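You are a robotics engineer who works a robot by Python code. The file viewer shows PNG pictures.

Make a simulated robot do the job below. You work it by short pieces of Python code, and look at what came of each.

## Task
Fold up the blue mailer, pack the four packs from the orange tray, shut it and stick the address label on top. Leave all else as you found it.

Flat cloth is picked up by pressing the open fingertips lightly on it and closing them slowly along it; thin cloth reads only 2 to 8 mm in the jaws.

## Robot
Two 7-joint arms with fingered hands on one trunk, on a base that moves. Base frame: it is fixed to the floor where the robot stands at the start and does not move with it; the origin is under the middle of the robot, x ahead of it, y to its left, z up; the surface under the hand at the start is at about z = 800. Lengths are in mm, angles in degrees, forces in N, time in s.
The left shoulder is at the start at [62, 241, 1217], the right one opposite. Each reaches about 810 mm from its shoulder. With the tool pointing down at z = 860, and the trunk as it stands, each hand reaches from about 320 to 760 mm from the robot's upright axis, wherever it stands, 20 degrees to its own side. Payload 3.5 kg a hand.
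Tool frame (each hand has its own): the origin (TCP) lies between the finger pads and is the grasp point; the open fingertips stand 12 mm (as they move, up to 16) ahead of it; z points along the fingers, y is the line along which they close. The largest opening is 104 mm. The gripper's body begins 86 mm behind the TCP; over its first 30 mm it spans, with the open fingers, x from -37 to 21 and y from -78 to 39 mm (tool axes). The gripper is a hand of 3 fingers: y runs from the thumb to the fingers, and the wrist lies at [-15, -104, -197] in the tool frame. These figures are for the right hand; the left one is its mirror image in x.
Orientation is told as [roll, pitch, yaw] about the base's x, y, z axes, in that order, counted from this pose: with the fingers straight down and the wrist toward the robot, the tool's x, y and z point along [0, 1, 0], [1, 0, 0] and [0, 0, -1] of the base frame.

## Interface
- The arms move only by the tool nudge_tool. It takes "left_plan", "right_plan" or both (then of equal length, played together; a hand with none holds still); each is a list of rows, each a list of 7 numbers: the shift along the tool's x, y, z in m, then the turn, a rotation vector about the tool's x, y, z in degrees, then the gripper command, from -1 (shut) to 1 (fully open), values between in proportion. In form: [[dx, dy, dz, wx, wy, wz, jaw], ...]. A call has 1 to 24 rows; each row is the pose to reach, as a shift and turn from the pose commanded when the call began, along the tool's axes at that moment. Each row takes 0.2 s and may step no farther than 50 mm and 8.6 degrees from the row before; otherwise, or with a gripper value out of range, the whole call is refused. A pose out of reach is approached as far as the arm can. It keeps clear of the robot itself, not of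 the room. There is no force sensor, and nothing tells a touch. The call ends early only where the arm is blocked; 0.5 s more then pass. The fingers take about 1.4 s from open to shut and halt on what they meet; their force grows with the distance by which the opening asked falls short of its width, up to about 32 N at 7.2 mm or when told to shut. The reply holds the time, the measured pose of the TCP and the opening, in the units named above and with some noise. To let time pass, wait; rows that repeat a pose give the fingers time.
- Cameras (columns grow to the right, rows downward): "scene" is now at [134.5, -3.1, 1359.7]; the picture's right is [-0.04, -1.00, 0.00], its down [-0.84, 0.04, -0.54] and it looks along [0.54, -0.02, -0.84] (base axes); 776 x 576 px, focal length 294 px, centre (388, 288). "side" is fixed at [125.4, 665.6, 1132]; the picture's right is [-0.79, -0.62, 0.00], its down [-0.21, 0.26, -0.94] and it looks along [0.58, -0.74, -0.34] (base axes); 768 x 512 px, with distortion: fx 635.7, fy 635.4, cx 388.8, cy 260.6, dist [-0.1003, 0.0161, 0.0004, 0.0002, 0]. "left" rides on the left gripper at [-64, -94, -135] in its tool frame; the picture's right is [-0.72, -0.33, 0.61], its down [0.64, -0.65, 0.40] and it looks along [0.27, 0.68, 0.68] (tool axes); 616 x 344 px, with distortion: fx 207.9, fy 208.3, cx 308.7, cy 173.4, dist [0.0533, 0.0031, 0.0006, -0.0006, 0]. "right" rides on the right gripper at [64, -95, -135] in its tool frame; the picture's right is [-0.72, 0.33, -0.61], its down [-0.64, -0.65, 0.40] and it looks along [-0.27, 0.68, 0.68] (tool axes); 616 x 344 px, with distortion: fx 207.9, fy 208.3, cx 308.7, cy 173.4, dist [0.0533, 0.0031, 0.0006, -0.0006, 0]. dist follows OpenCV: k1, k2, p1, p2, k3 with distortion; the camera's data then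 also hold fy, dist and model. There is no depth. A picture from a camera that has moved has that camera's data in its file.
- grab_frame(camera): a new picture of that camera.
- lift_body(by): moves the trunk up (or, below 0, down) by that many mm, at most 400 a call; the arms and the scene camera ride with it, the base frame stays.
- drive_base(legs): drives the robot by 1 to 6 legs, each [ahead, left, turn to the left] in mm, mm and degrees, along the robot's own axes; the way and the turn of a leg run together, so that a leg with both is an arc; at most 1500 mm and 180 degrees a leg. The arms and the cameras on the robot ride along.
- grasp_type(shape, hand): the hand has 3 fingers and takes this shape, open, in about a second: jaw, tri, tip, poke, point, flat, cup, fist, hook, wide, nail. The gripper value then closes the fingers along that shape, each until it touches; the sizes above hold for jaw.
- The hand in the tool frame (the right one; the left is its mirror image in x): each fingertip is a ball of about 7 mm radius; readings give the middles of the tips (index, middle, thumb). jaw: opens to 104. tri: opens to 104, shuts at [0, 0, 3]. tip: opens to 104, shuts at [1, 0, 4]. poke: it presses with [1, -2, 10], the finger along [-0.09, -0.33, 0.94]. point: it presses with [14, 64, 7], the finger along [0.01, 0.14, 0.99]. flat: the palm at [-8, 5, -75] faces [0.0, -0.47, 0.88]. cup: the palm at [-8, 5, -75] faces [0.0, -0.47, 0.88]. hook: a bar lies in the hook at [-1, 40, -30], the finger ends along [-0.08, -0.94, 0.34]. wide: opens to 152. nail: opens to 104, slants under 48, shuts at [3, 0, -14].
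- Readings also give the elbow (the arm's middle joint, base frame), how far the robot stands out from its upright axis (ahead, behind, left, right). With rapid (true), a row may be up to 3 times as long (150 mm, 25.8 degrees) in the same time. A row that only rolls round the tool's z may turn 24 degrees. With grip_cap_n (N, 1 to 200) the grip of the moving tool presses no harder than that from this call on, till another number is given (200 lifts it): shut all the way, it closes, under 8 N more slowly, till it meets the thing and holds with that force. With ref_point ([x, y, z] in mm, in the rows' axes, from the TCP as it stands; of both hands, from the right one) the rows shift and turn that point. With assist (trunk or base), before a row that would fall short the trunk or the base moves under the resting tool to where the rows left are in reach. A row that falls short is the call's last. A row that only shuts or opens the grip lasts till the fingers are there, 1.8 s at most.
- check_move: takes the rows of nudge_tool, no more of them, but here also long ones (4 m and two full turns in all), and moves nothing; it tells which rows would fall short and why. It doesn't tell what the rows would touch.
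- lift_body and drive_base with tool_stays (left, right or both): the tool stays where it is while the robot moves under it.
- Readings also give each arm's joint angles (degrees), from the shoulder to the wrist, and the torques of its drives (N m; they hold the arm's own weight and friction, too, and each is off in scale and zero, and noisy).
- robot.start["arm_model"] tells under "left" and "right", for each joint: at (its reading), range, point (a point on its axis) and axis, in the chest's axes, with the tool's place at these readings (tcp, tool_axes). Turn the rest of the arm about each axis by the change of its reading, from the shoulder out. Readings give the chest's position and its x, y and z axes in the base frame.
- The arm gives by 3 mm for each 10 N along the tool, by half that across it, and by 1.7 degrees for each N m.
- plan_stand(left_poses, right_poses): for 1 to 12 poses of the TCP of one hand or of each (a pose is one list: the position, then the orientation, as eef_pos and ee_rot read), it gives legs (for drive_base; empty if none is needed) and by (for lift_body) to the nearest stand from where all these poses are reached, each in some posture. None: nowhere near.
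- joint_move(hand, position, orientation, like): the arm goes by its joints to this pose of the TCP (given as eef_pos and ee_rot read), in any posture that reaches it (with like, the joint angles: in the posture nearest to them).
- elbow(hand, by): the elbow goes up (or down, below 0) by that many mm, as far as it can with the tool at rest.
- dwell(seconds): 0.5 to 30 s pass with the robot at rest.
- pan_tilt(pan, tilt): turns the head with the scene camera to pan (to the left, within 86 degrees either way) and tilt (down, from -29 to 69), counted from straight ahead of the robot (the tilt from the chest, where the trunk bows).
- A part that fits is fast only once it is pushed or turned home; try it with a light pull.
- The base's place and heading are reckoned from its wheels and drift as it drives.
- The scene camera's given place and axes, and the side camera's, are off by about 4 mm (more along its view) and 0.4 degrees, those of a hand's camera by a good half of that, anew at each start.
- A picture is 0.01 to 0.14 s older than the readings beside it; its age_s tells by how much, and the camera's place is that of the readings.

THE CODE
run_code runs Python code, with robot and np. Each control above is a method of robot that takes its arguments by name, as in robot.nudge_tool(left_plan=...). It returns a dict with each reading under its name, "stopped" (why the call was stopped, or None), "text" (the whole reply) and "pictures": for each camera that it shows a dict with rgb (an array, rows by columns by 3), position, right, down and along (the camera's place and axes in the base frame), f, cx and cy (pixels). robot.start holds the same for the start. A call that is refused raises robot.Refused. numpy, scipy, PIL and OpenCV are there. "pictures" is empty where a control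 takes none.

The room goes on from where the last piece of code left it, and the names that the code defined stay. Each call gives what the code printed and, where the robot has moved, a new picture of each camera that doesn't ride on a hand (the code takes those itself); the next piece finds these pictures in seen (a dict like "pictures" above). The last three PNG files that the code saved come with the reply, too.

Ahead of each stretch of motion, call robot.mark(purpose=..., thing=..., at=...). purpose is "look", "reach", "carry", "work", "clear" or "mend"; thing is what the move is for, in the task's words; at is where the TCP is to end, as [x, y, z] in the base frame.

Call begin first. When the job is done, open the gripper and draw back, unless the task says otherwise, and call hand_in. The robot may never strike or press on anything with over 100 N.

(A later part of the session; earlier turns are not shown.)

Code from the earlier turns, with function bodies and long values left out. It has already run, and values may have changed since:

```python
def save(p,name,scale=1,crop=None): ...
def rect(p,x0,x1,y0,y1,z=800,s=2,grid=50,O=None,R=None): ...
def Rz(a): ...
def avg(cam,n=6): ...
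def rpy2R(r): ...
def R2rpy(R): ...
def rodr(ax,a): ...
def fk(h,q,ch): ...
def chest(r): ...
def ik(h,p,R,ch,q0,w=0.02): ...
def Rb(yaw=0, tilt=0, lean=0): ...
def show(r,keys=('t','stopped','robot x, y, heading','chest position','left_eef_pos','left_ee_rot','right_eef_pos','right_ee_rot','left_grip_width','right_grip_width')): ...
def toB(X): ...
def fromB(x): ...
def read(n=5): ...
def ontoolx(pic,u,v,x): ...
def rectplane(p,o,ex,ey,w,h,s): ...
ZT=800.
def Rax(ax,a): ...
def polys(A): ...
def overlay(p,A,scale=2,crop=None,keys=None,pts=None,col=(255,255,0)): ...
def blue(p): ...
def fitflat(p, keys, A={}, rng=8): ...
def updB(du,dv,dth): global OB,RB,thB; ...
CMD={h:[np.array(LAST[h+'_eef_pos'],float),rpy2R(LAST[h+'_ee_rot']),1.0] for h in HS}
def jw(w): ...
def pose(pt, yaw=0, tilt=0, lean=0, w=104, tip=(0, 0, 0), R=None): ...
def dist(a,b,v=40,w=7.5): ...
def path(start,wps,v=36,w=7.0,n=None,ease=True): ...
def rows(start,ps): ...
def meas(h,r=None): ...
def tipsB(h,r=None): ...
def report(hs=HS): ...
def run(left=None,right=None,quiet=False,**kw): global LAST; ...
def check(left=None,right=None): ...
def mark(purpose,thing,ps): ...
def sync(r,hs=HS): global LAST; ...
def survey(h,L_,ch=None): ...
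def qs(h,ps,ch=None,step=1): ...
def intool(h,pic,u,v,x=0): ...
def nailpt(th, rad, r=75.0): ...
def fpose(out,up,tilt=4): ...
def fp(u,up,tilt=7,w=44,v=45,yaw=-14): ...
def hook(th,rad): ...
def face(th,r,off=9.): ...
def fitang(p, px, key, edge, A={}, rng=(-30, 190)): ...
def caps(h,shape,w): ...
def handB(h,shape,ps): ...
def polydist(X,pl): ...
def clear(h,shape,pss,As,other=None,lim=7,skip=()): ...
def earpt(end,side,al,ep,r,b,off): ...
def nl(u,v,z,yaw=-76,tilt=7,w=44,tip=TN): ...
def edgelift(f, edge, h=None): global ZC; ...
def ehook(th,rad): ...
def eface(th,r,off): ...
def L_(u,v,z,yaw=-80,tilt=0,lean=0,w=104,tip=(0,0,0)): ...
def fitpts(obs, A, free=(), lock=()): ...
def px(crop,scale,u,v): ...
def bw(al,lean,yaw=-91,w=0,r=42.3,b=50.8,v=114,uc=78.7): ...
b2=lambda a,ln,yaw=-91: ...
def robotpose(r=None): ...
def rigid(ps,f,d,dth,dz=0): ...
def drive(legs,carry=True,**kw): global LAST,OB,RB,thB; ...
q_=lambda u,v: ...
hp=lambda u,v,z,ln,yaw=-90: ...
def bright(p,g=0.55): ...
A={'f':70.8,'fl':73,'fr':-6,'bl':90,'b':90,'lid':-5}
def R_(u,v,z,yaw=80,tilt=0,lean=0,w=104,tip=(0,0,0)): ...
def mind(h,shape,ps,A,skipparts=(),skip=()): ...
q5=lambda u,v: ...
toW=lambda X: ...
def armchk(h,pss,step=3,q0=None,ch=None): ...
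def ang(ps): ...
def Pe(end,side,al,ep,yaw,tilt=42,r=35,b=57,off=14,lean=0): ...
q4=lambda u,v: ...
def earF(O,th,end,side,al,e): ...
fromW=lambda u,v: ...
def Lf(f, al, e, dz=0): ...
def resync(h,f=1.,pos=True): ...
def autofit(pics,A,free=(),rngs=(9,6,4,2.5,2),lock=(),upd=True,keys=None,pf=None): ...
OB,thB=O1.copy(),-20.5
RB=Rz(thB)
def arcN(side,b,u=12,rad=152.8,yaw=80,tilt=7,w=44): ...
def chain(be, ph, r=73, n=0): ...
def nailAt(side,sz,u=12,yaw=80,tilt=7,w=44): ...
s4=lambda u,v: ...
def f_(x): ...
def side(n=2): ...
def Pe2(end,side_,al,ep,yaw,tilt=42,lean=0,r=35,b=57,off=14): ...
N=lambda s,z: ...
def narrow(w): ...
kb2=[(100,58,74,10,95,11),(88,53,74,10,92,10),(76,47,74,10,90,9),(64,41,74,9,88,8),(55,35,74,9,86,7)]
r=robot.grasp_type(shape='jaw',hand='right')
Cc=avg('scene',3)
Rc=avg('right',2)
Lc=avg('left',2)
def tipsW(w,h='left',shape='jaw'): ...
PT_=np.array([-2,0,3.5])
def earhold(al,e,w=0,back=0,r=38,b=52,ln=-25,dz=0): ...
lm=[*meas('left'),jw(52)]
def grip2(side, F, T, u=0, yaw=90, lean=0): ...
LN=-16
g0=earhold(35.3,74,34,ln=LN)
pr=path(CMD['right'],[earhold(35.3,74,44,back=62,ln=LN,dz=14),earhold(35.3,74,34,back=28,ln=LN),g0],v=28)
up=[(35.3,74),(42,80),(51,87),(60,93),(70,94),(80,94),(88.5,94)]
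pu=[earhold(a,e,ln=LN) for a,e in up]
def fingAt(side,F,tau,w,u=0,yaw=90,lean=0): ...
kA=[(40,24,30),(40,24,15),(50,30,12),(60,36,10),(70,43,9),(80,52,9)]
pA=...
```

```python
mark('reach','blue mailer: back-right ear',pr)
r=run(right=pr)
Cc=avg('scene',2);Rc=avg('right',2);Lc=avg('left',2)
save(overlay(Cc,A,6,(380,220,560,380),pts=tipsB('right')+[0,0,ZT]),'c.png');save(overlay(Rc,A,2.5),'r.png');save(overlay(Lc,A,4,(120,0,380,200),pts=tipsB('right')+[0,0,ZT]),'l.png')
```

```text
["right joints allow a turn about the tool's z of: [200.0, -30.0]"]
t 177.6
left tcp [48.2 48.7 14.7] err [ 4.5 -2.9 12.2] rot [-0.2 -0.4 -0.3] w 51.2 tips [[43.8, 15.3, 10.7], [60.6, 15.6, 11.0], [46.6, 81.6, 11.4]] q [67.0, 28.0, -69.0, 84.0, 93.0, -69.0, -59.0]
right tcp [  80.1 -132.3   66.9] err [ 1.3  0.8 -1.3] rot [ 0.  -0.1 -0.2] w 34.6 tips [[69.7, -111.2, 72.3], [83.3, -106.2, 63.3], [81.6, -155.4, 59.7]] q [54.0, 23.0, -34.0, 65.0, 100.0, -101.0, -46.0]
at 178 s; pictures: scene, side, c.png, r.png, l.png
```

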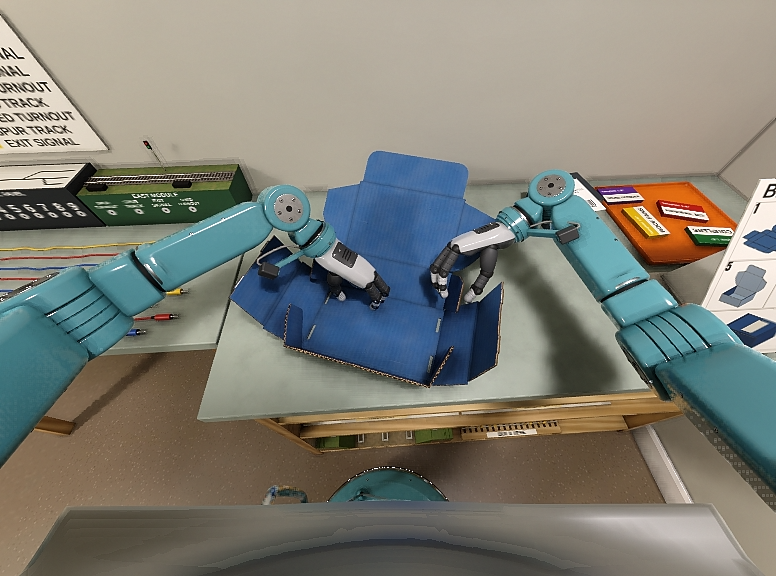

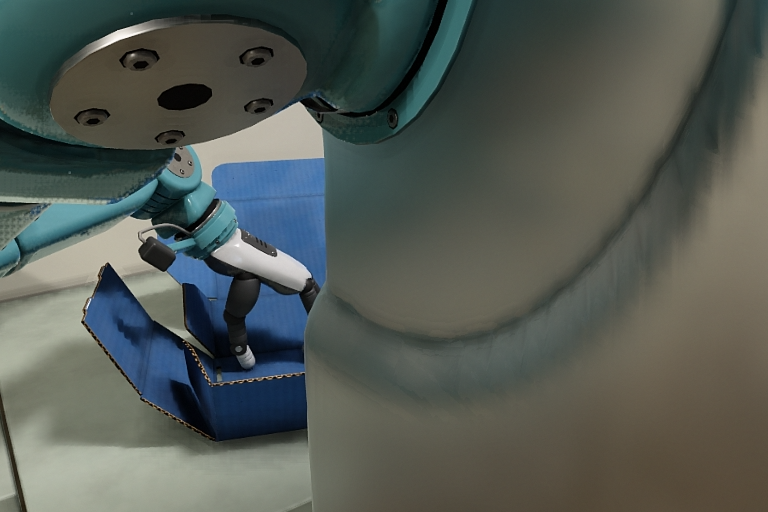

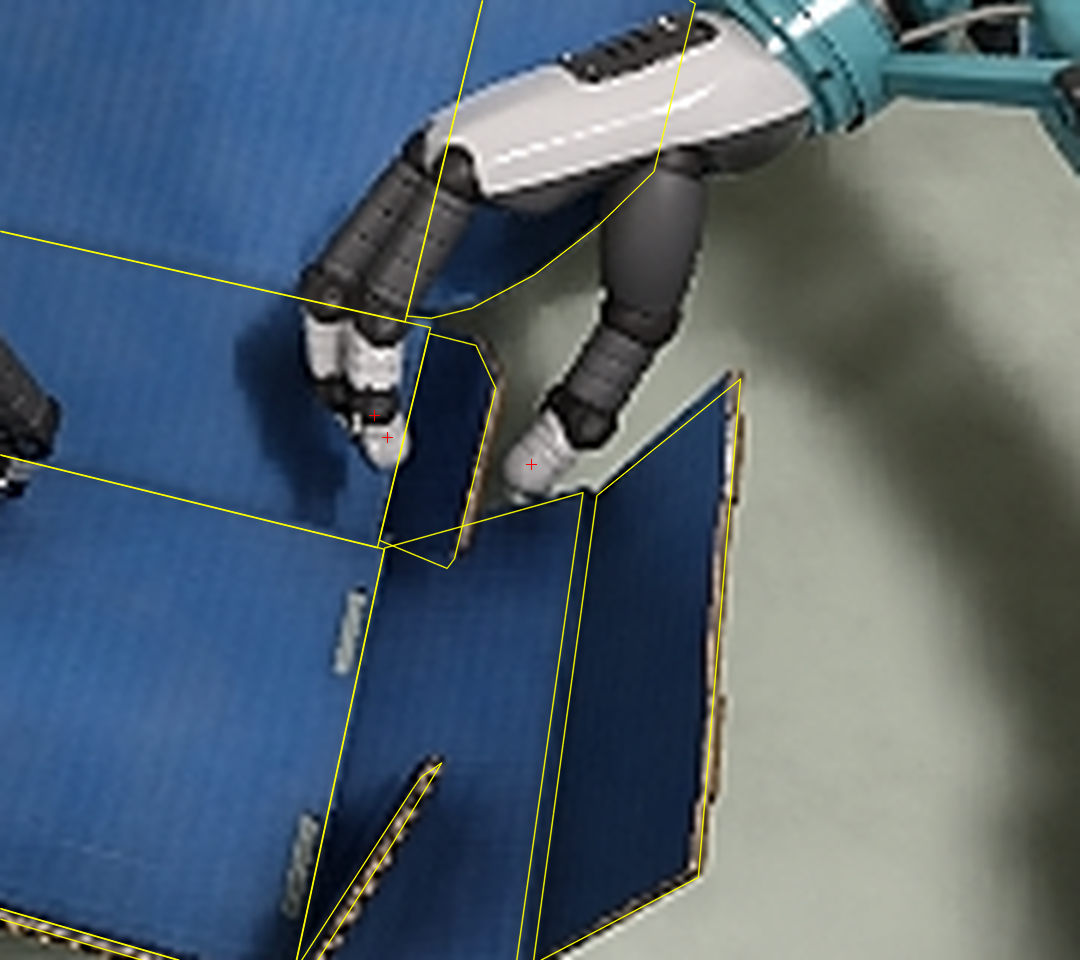

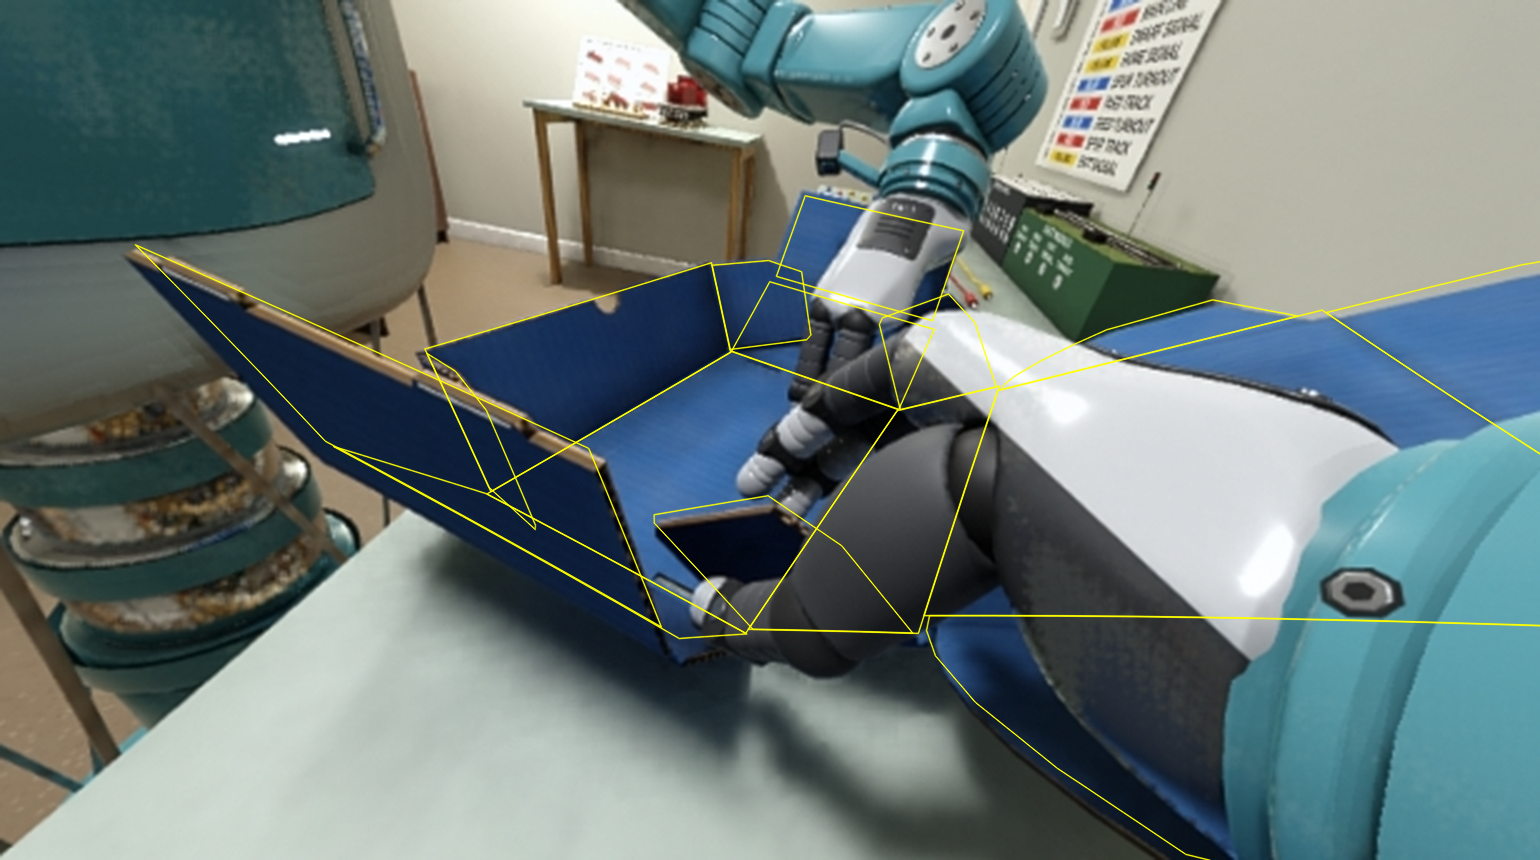

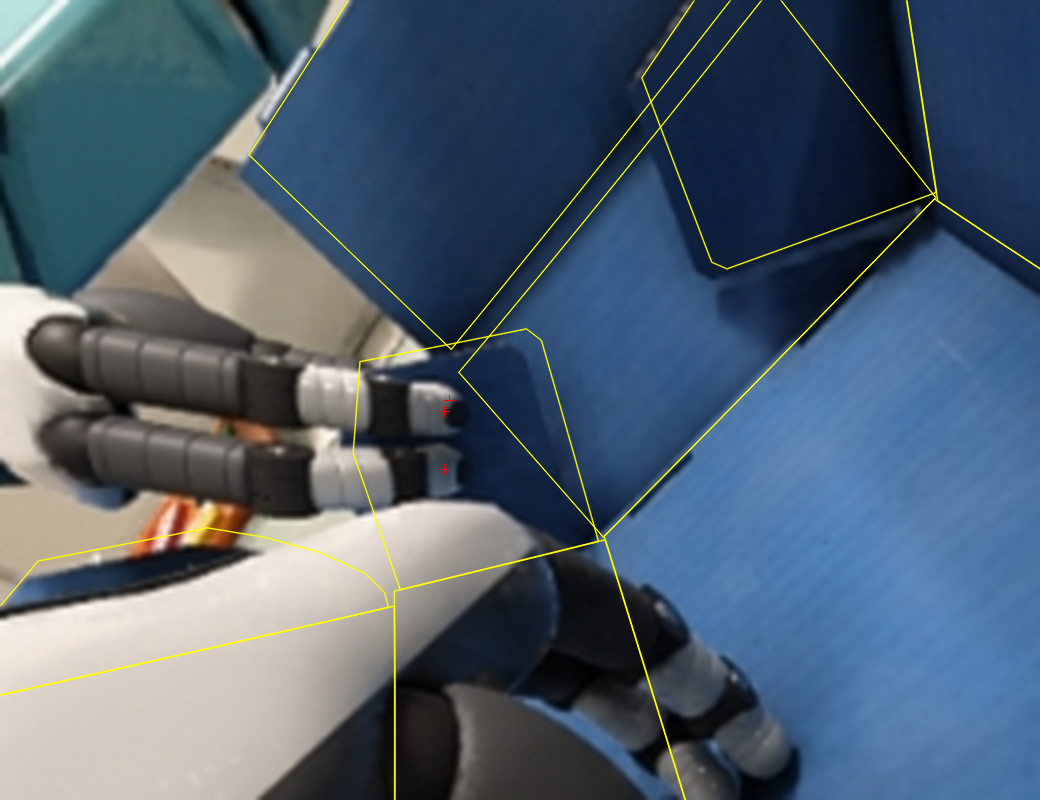

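```python
EH=lambda a,e,w=0,dz=0:earhold(a,e,w,b=49.5,ln=LN,dz=dz)
mark('work','blue mailer: back wall',EH(60,93))
r=run(right=[EH(35.3,73,24),EH(35.3,73,12),EH(35.3,73,0),EH(35.3,73,0),EH(35.3,73,0)]+path(EH(35.3,73),[EH(42,80),EH(51,87),EH(60,93)],v=10,w=5))
Cc=avg('scene',2);Rc=avg('right',2);Lc=avg('left',2)
A.update(b=60,br=93);autofit(Cc,A,('b','or','ir'),rngs=(8,5,3,2),keys=('lid','tuck','dl','dr','ir','or','il','ol'))
save(overlay(Cc,A,4,(200,100,560,420)),'c.png');save(overlay(Lc,A,2),'l.png');report()
```

```text
["right joints allow a turn about the tool's z of: [170.0, -160.0]"]
t 181.9
left tcp [48.  48.7 14.7] err [ 4.3 -2.9 12.2] rot [-0.2 -0.3 -0.3] w 52.8 tips [[43.9, 13.6, 10.8], [60.0, 17.3, 10.2], [46.3, 81.7, 11.4]] q [67.0, 28.0, -69.0, 84.0, 93.0, -70.0, -59.0]
right tcp [  53.2 -116.1   59.8] err [ 2.1 -0.9 -3.2] rot [0.4 0.  0.1] w 0.6 tips [[47.1, -112.1, 59.3], [64.2, -111.3, 53.4], [52.9, -123.3, 58.1]] q [46.0, 32.0, -38.0, 106.0, 75.0, -84.0, -18.0]
auto [ 1.9 -1.3 -0.3] {'b': 56.8, 'or': 45.9, 'ir': 33.1} n 182 med 0.37
B [526.5 250.2   0. ] -36.94
left tcp [45.9 50.3 14.7] err [ 4.3 -2.9 12.2] rot [-0.2 -0.3 -0.3] w 52.8 tips [[42.0, 15.1, 10.8], [58.1, 18.9, 10.2], [44.1, 83.2, 11.4]] q [67.0, 28.0, -69.0, 84.0, 93.0, -70.0, -59.0]
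right tcp [  51.8 -114.6   59.8] err [ 2.1 -0.9 -3.2] rot [0.4 0.  0.1] w 0.6 tips [[45.7, -110.5, 59.3], [62.8, -109.7, 53.4], [51.6, -121.7, 58.1]] q [46.0, 32.0, -38.0, 106.0, 75.0, -84.0, -18.0]
at 182 s; pictures: scene, side, c.png, l.png
```

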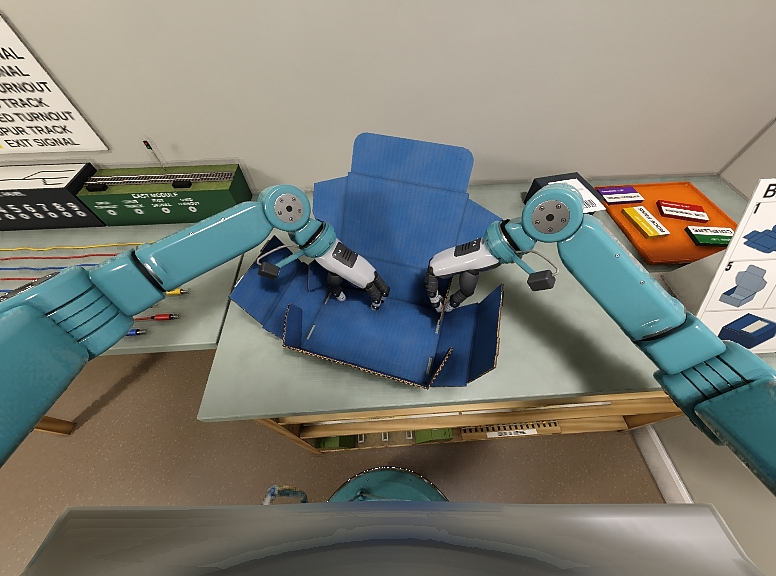

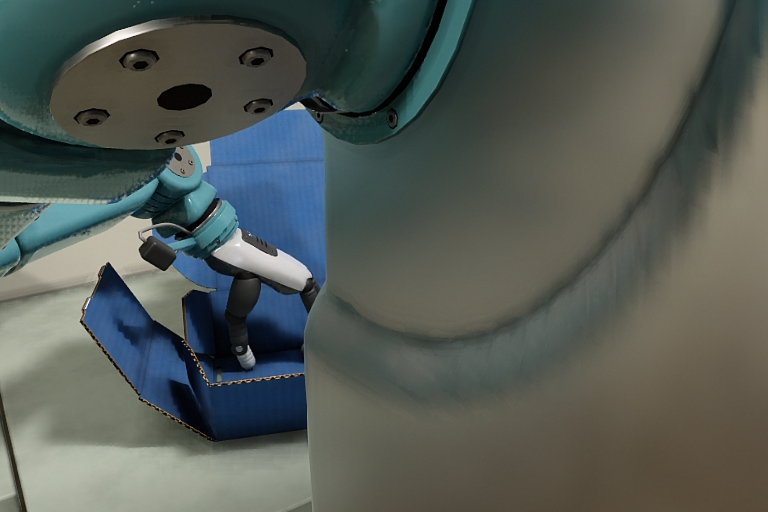

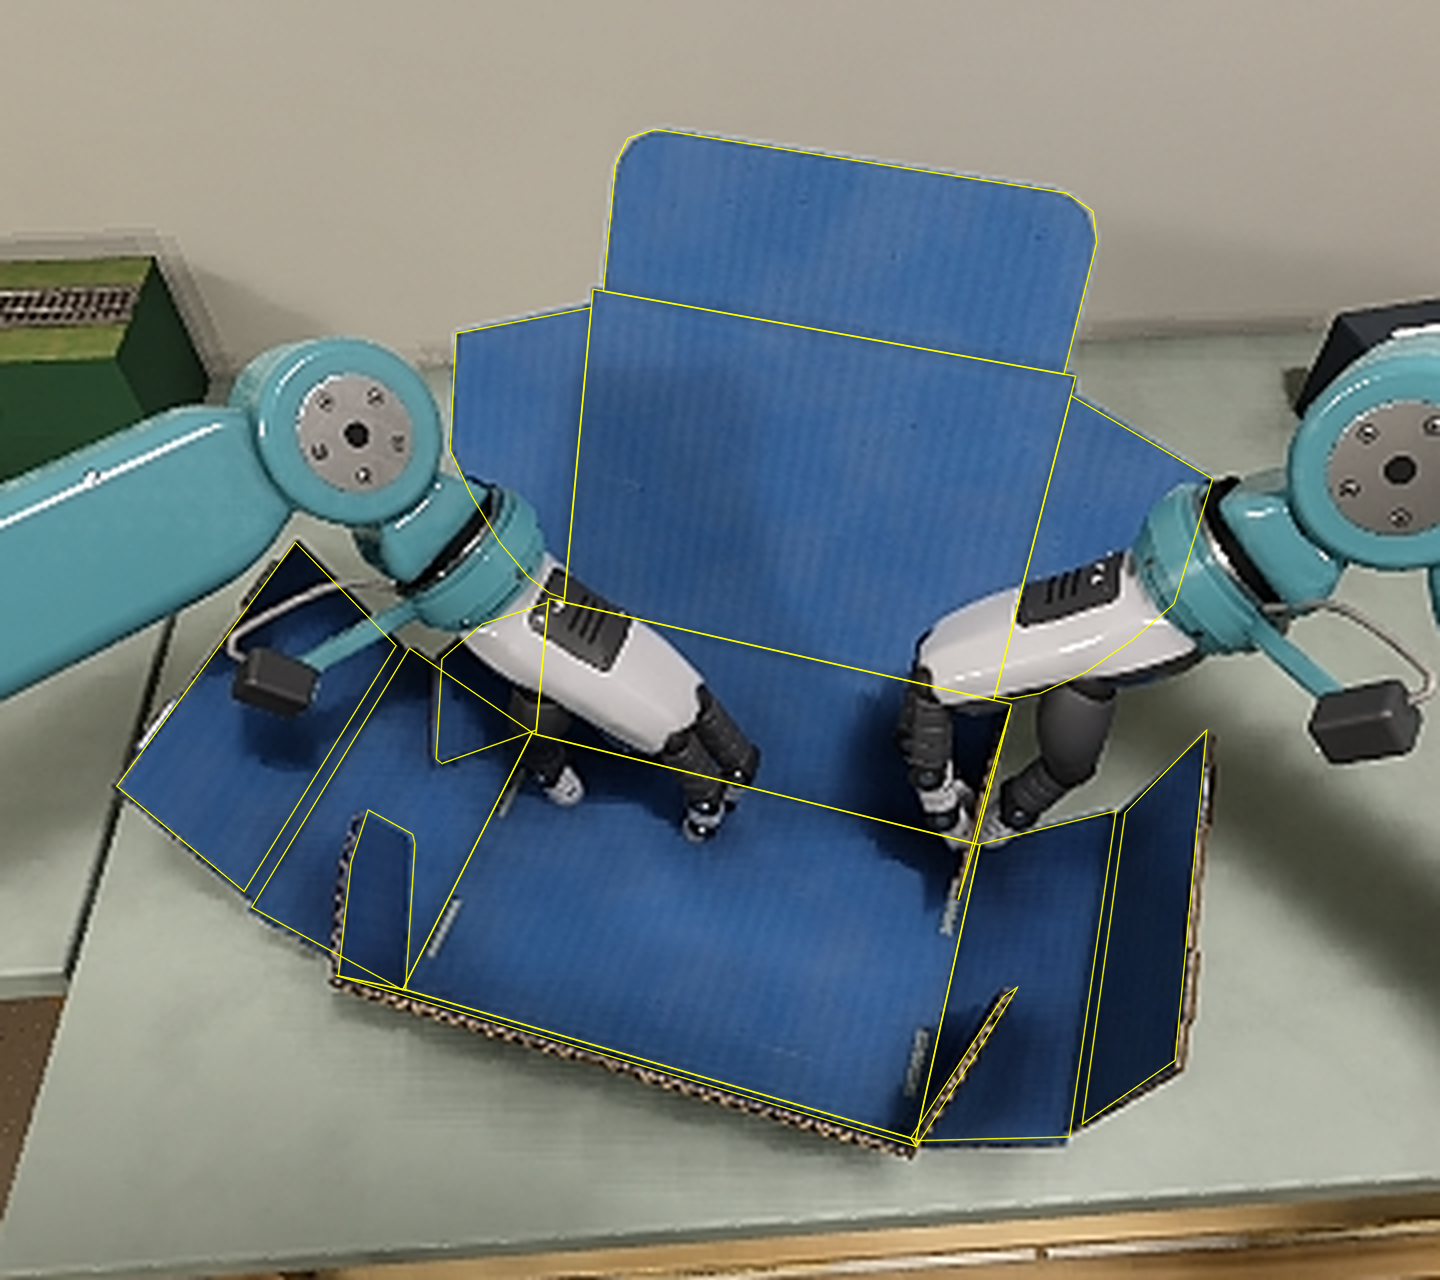

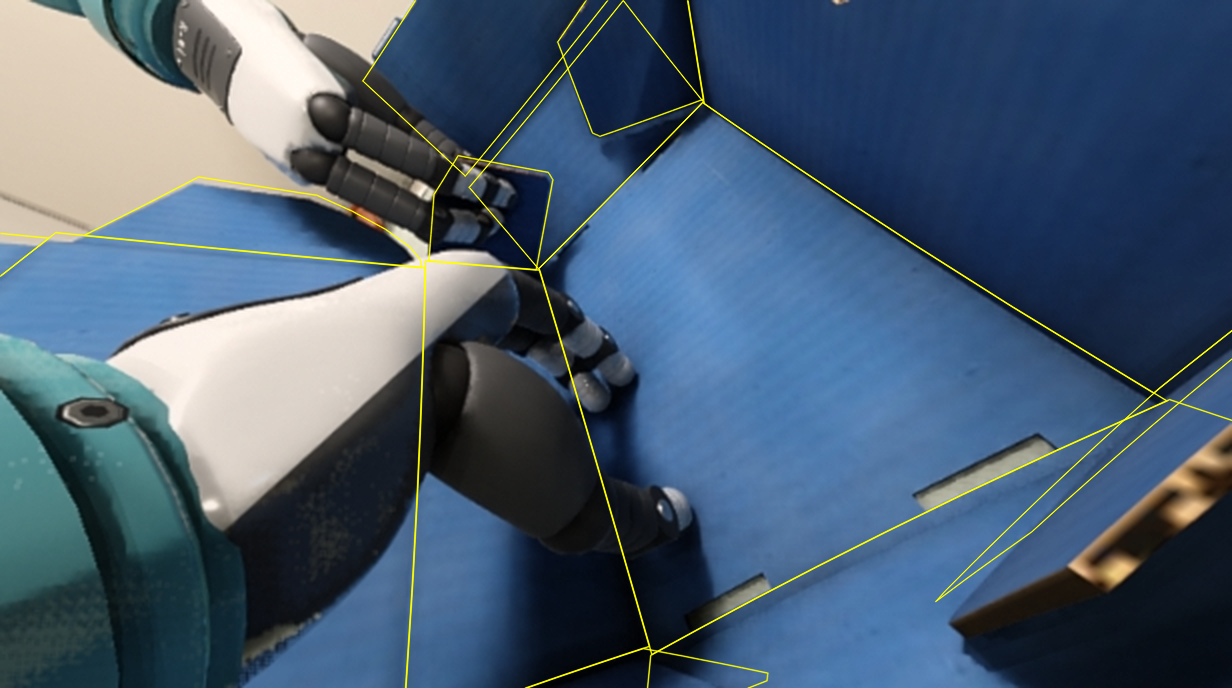

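```python
updB(-1,1.0,.1);A.update({'or':48,'ir':26,'b':57.3})
pm,Rm=meas('right');o,E=earF(OB,thB,'b',-1,57.3,93);relR=(E.T@(pm-o),E.T@CMD['right'][1]);print(relR[0].round(1))
def EH2(a,e,dz=0):
    o,E=earF(OB,thB,'b',-1,a,e);return [o+E@relR[0]+RB@[-1.3,-.3,1.0]+[0,0,dz],E@relR[1],-1]
pr=[EH2(57.3,93,-2)]
kA=[(40,24,30),(40,24,15),(50,30,12),(60,36,10),(70,43,9),(80,52,9)]
pA=[fingAt(1,chain(b,f,58,n),t,62,u=-3,yaw=y,lean=14) for (b,f,n),t,y in zip(kA,(34,35,36,37,38,38),(76,76,78,80,82,84))]
c=CMD['left']
wl=[[c[0]+RB@[-4,0,45],c[1],c[2]],fingAt(1,(-45,135),8,58,u=25,yaw=84,lean=5),fingAt(1,(55,160),22,62,u=5,yaw=79,lean=11),fingAt(1,(112,138),31,62,u=-3,yaw=76,lean=14),pA[0]]
pl=path(c,wl,v=36)
print(len(pl));clear('left','jaw',pl,A,other=('right','jaw',pr[0]));armchk('left',pl,4)
```

```text
B [526.3 251.6   0. ] -36.84
[ 36.4 -51.2  -0.3]
12
0 floor:indextip 6
6 il:thumbtip 5
0 [ 67.  29. -69.  86.  93. -70. -57.] 0.0 0.0 elbowW [-173.  531. 1022.] wristW [  21.  328. 1017.] board 618
4 [ 70.  44. -58.  99. 105. -73. -57.] 0.0 0.0 elbowW [-203.  602. 1059.] wristW [   4.  421. 1113.] board 711
8 [ 53.  60. -41.  86. 132. -76. -91.] 0.0 0.0 elbowW [-281.  659. 1053.] wristW [  -6.  608. 1066.] board 808
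11 [  46.   53.  -39.   67.  137.  -85. -110.] 0.0 0.0 elbowW [-277.  639. 1018.] wristW [ -2. 655. 969.] board 808
at 182 s; pictures: none, as the robot has not moved
```

```python
wl=[[c[0]+RB@[-4,0,45],c[1],c[2]],fingAt(1,(-45,146),8,58,u=25,yaw=84,lean=5),fingAt(1,(55,168),21,62,u=5,yaw=79,lean=11),fingAt(1,(112,140),31,62,u=-3,yaw=76,lean=14),pA[0]]
pl=path(c,wl,v=36)
mark('reach','blue mailer: left side wall',pl)
r=run(left=pl,right=pr)
Cc=avg('scene',3);Lc=avg('left',2);Sc=side()
autofit(Cc,A,('b','or','ir','ol','il'),rngs=(5,3,2),keys=('lid','tuck','dl','dr','ir','or','il','ol','f'))
save(overlay(Cc,A,4,(180,100,560,420)),'c.png');save(overlay(Lc,A,2),'l.png');save(overlay(Sc,A,3,(0,120,330,480)),'s.png');report()
```

```text
["left joints allow a turn about the tool's z of: [80.0, -80.0]", "right joints allow a turn about the tool's z of: [170.0, -160.0]"]
t 184.9
left tcp [ -4.1 267.2  74.6] err [ 2.2 -0.6 -0.3] rot [-0.2 -0.1 -0. ] w 62.2 tips [[-5.5, 233.8, 91.9], [9.7, 237.5, 96.3], [-4.0, 297.2, 48.7]] q [46.0, 53.0, -39.0, 67.0, 138.0, -84.0, -111.0]
right tcp [  51.8 -114.9   60.6] err [0.5 1.1 1.8] rot [0.3 0.1 0.2] w 1.2 tips [[44.9, -109.7, 60.4], [60.9, -110.3, 55.1], [50.3, -121.2, 59.5]] q [46.0, 32.0, -38.0, 106.0, 74.0, -84.0, -18.0]
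auto [ 0.1 -0.4 -0.2] {'b': 57.6, 'or': 47.2, 'ir': 30.5, 'ol': 41.4, 'il': 23.8} n 206 med 0.46
B [526.1 251.2   0. ] -37.07
left tcp [ -5.3 267.6  74.6] err [ 2.2 -0.6 -0.3] rot [-0.2 -0.1 -0. ] w 62.2 tips [[-6.5, 234.2, 91.9], [8.6, 237.9, 96.3], [-5.3, 297.6, 48.7]] q [46.0, 53.0, -39.0, 67.0, 138.0, -84.0, -111.0]
right tcp [  52.2 -114.2   60.6] err [0.5 1.1 1.8] rot [0.3 0.1 0.2] w 1.2 tips [[45.3, -109.1, 60.4], [61.3, -109.6, 55.1], [50.8, -120.5, 59.5]] q [46.0, 32.0, -38.0, 106.0, 74.0, -84.0, -18.0]
at 185 s; pictures: scene, side, c.png, l.png, s.png
```

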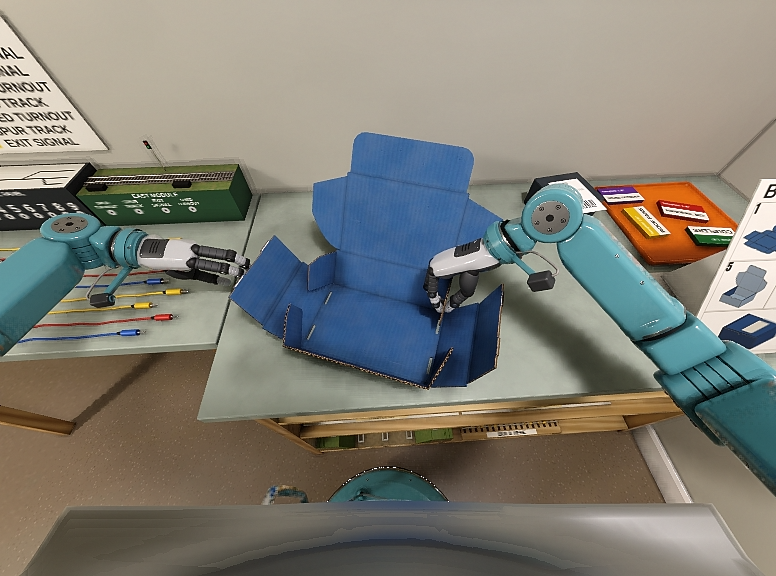

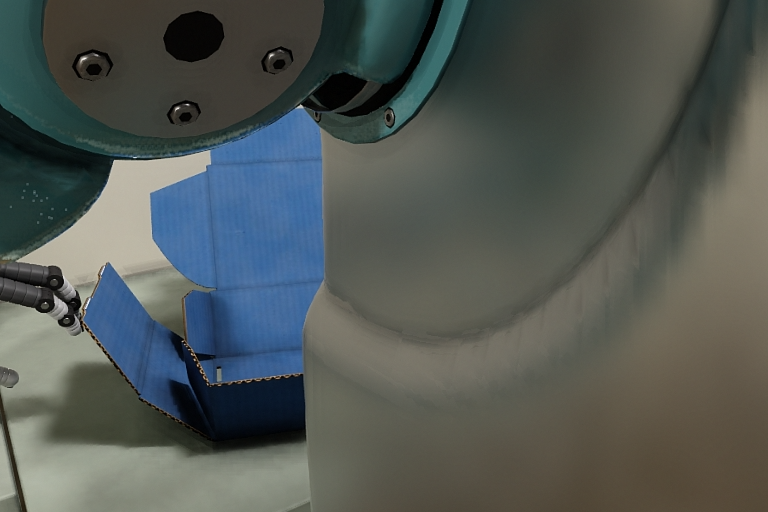

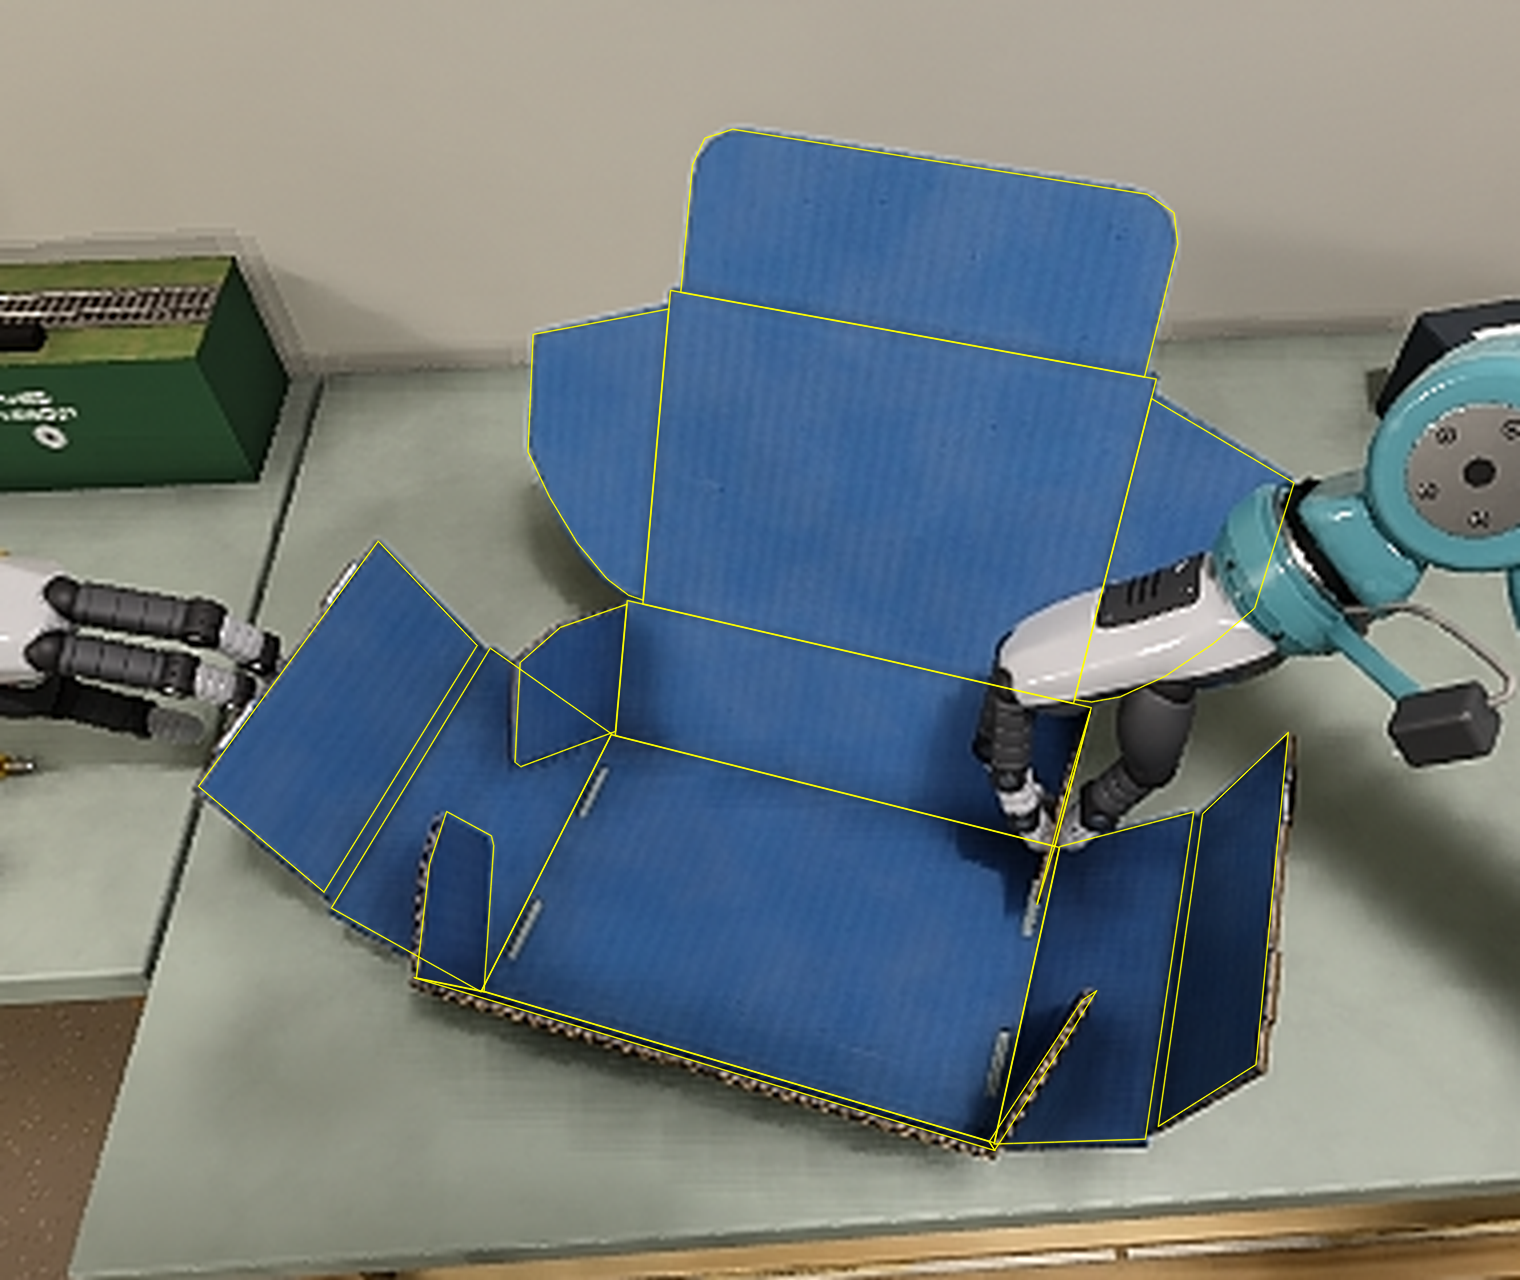

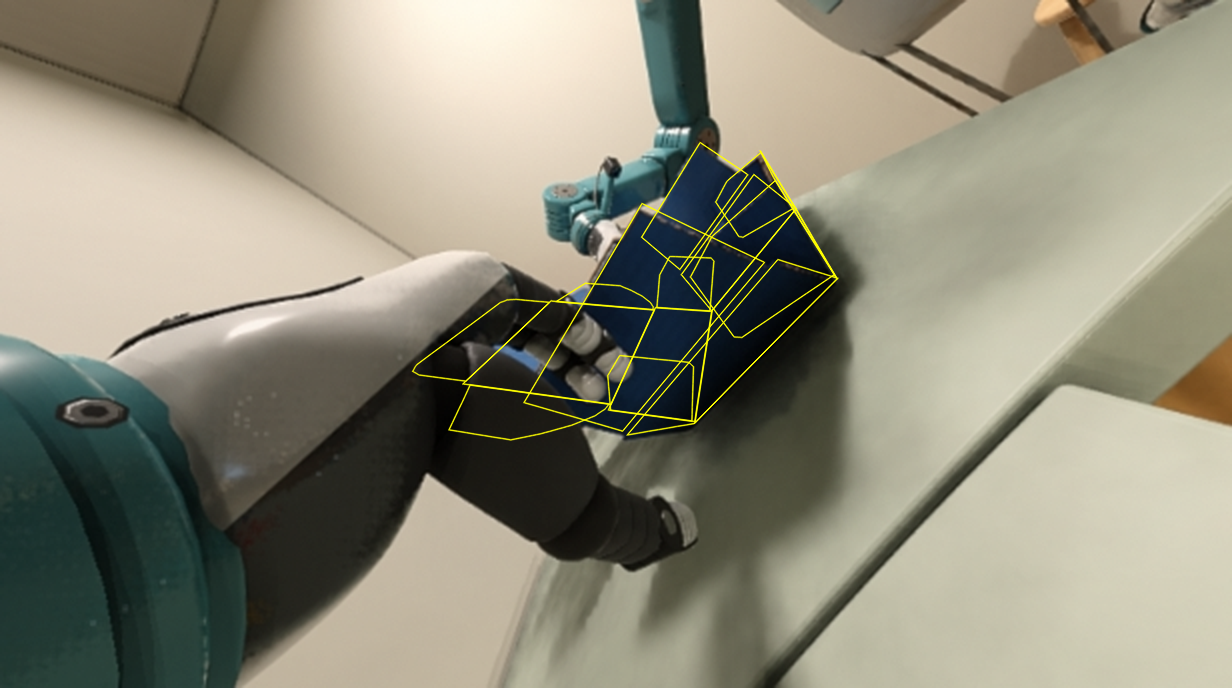

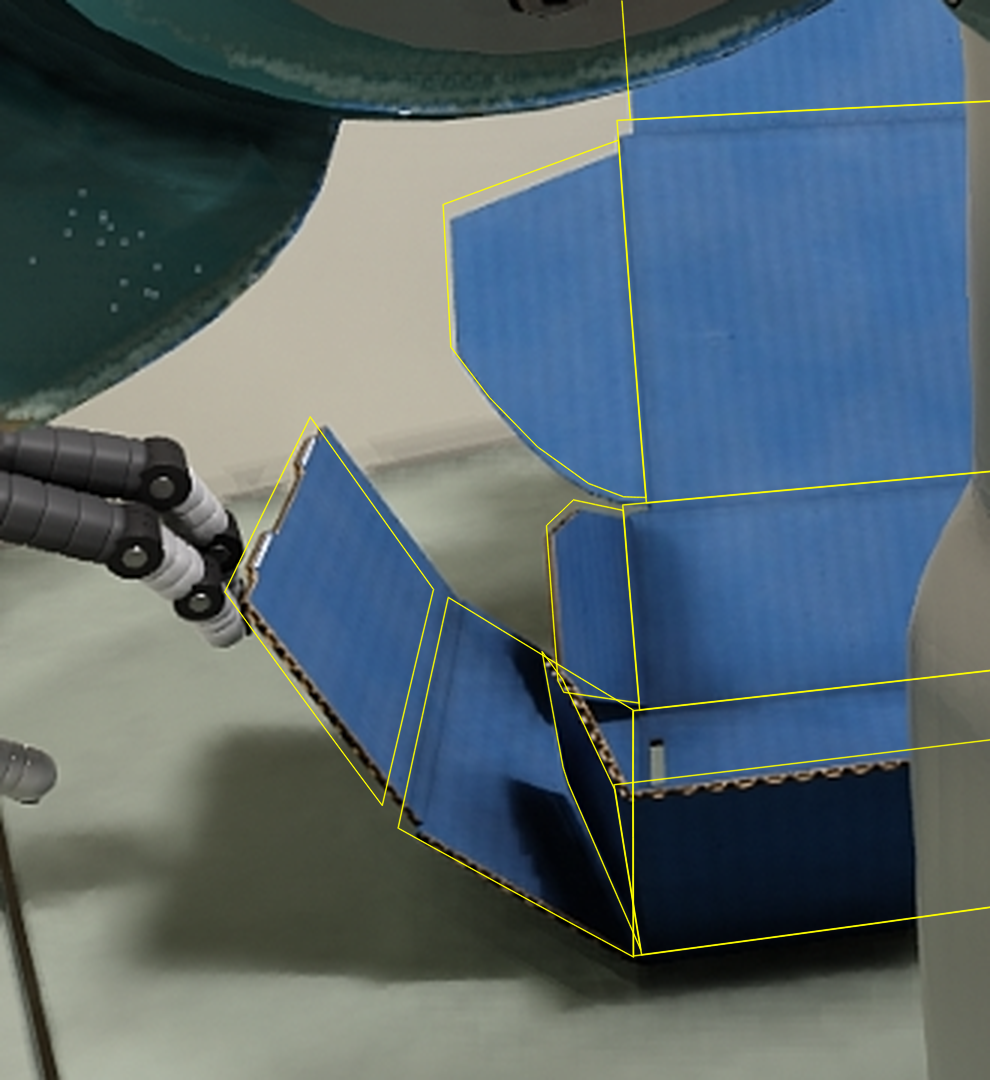

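```python
resync('left',.6)
kA=[(41,24,62,14,35,76),(47,29,61,11,36,77),(55,35,59,10,36,79),(63,41,58,9,37,81),(71,47,57,9,38,83)]
pA=[fingAt(1,chain(b,f,r_,n),t,62,u=-3,yaw=y,lean=14) for b,f,r_,n,t,y in kA]
mark('work','blue mailer: left side wall',pA)
r=run(left=pA,right=[EH2(57.3,94,-3)])
Cc=avg('scene',3);Lc=avg('left',2);Sc=side()
A.update(ol=71,il=47,bl=81,fl=83)
autofit(Cc,A,('b','or','ir'),rngs=(8,5,3,2),keys=('lid','tuck','dl','dr','ir','or','f'))
save(overlay(Cc,A,4,(180,100,560,420)),'c.png');save(overlay(Lc,A,2),'l.png');save(Sc,'s.png',4,(0,180,330,480));report()
```

```text
["left joints allow a turn about the tool's z of: [110.0, -70.0]", "right joints allow a turn about the tool's z of: [80.0, -160.0]"]
t 186.3
left tcp [ -1.7 158.6 116.6] err [0.  1.  2.7] rot [0.2 0.2 0.1] w 62.4 tips [[-7.6, 126.3, 134.9], [7.9, 128.1, 139.3], [2.6, 187.6, 89.8]] q [48.0, 51.0, -42.0, 86.0, 136.0, -75.0, -99.0]
right tcp [  51.8 -113.5   59.8] err [0.4 1.5 2. ] rot [ 0.6 -0.2  0.5] w 1.2 tips [[44.9, -108.3, 59.6], [61.0, -109.0, 54.4], [50.3, -119.8, 58.7]] q [46.0, 32.0, -38.0, 106.0, 74.0, -84.0, -17.0]
auto [-0.9  1.5 -0.3] {'b': 58.2, 'or': 48.2, 'ir': 27.6} n 169 med 0.6
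B [526.3 252.9   0. ] -37.36
left tcp [ -1.6 157.2 116.6] err [0.  1.  2.7] rot [0.2 0.2 0.1] w 62.4 tips [[-7.3, 124.8, 134.9], [8.2, 126.7, 139.3], [2.6, 186.1, 89.8]] q [48.0, 51.0, -42.0, 86.0, 136.0, -75.0, -99.0]
right tcp [  53.3 -114.7   59.8] err [0.4 1.5 2. ] rot [ 0.6 -0.2  0.5] w 1.2 tips [[46.4, -109.5, 59.6], [62.5, -110.2, 54.4], [51.8, -121.0, 58.7]] q [46.0, 32.0, -38.0, 106.0, 74.0, -84.0, -17.0]
at 186 s; pictures: scene, side, c.png, l.png, s.png
```

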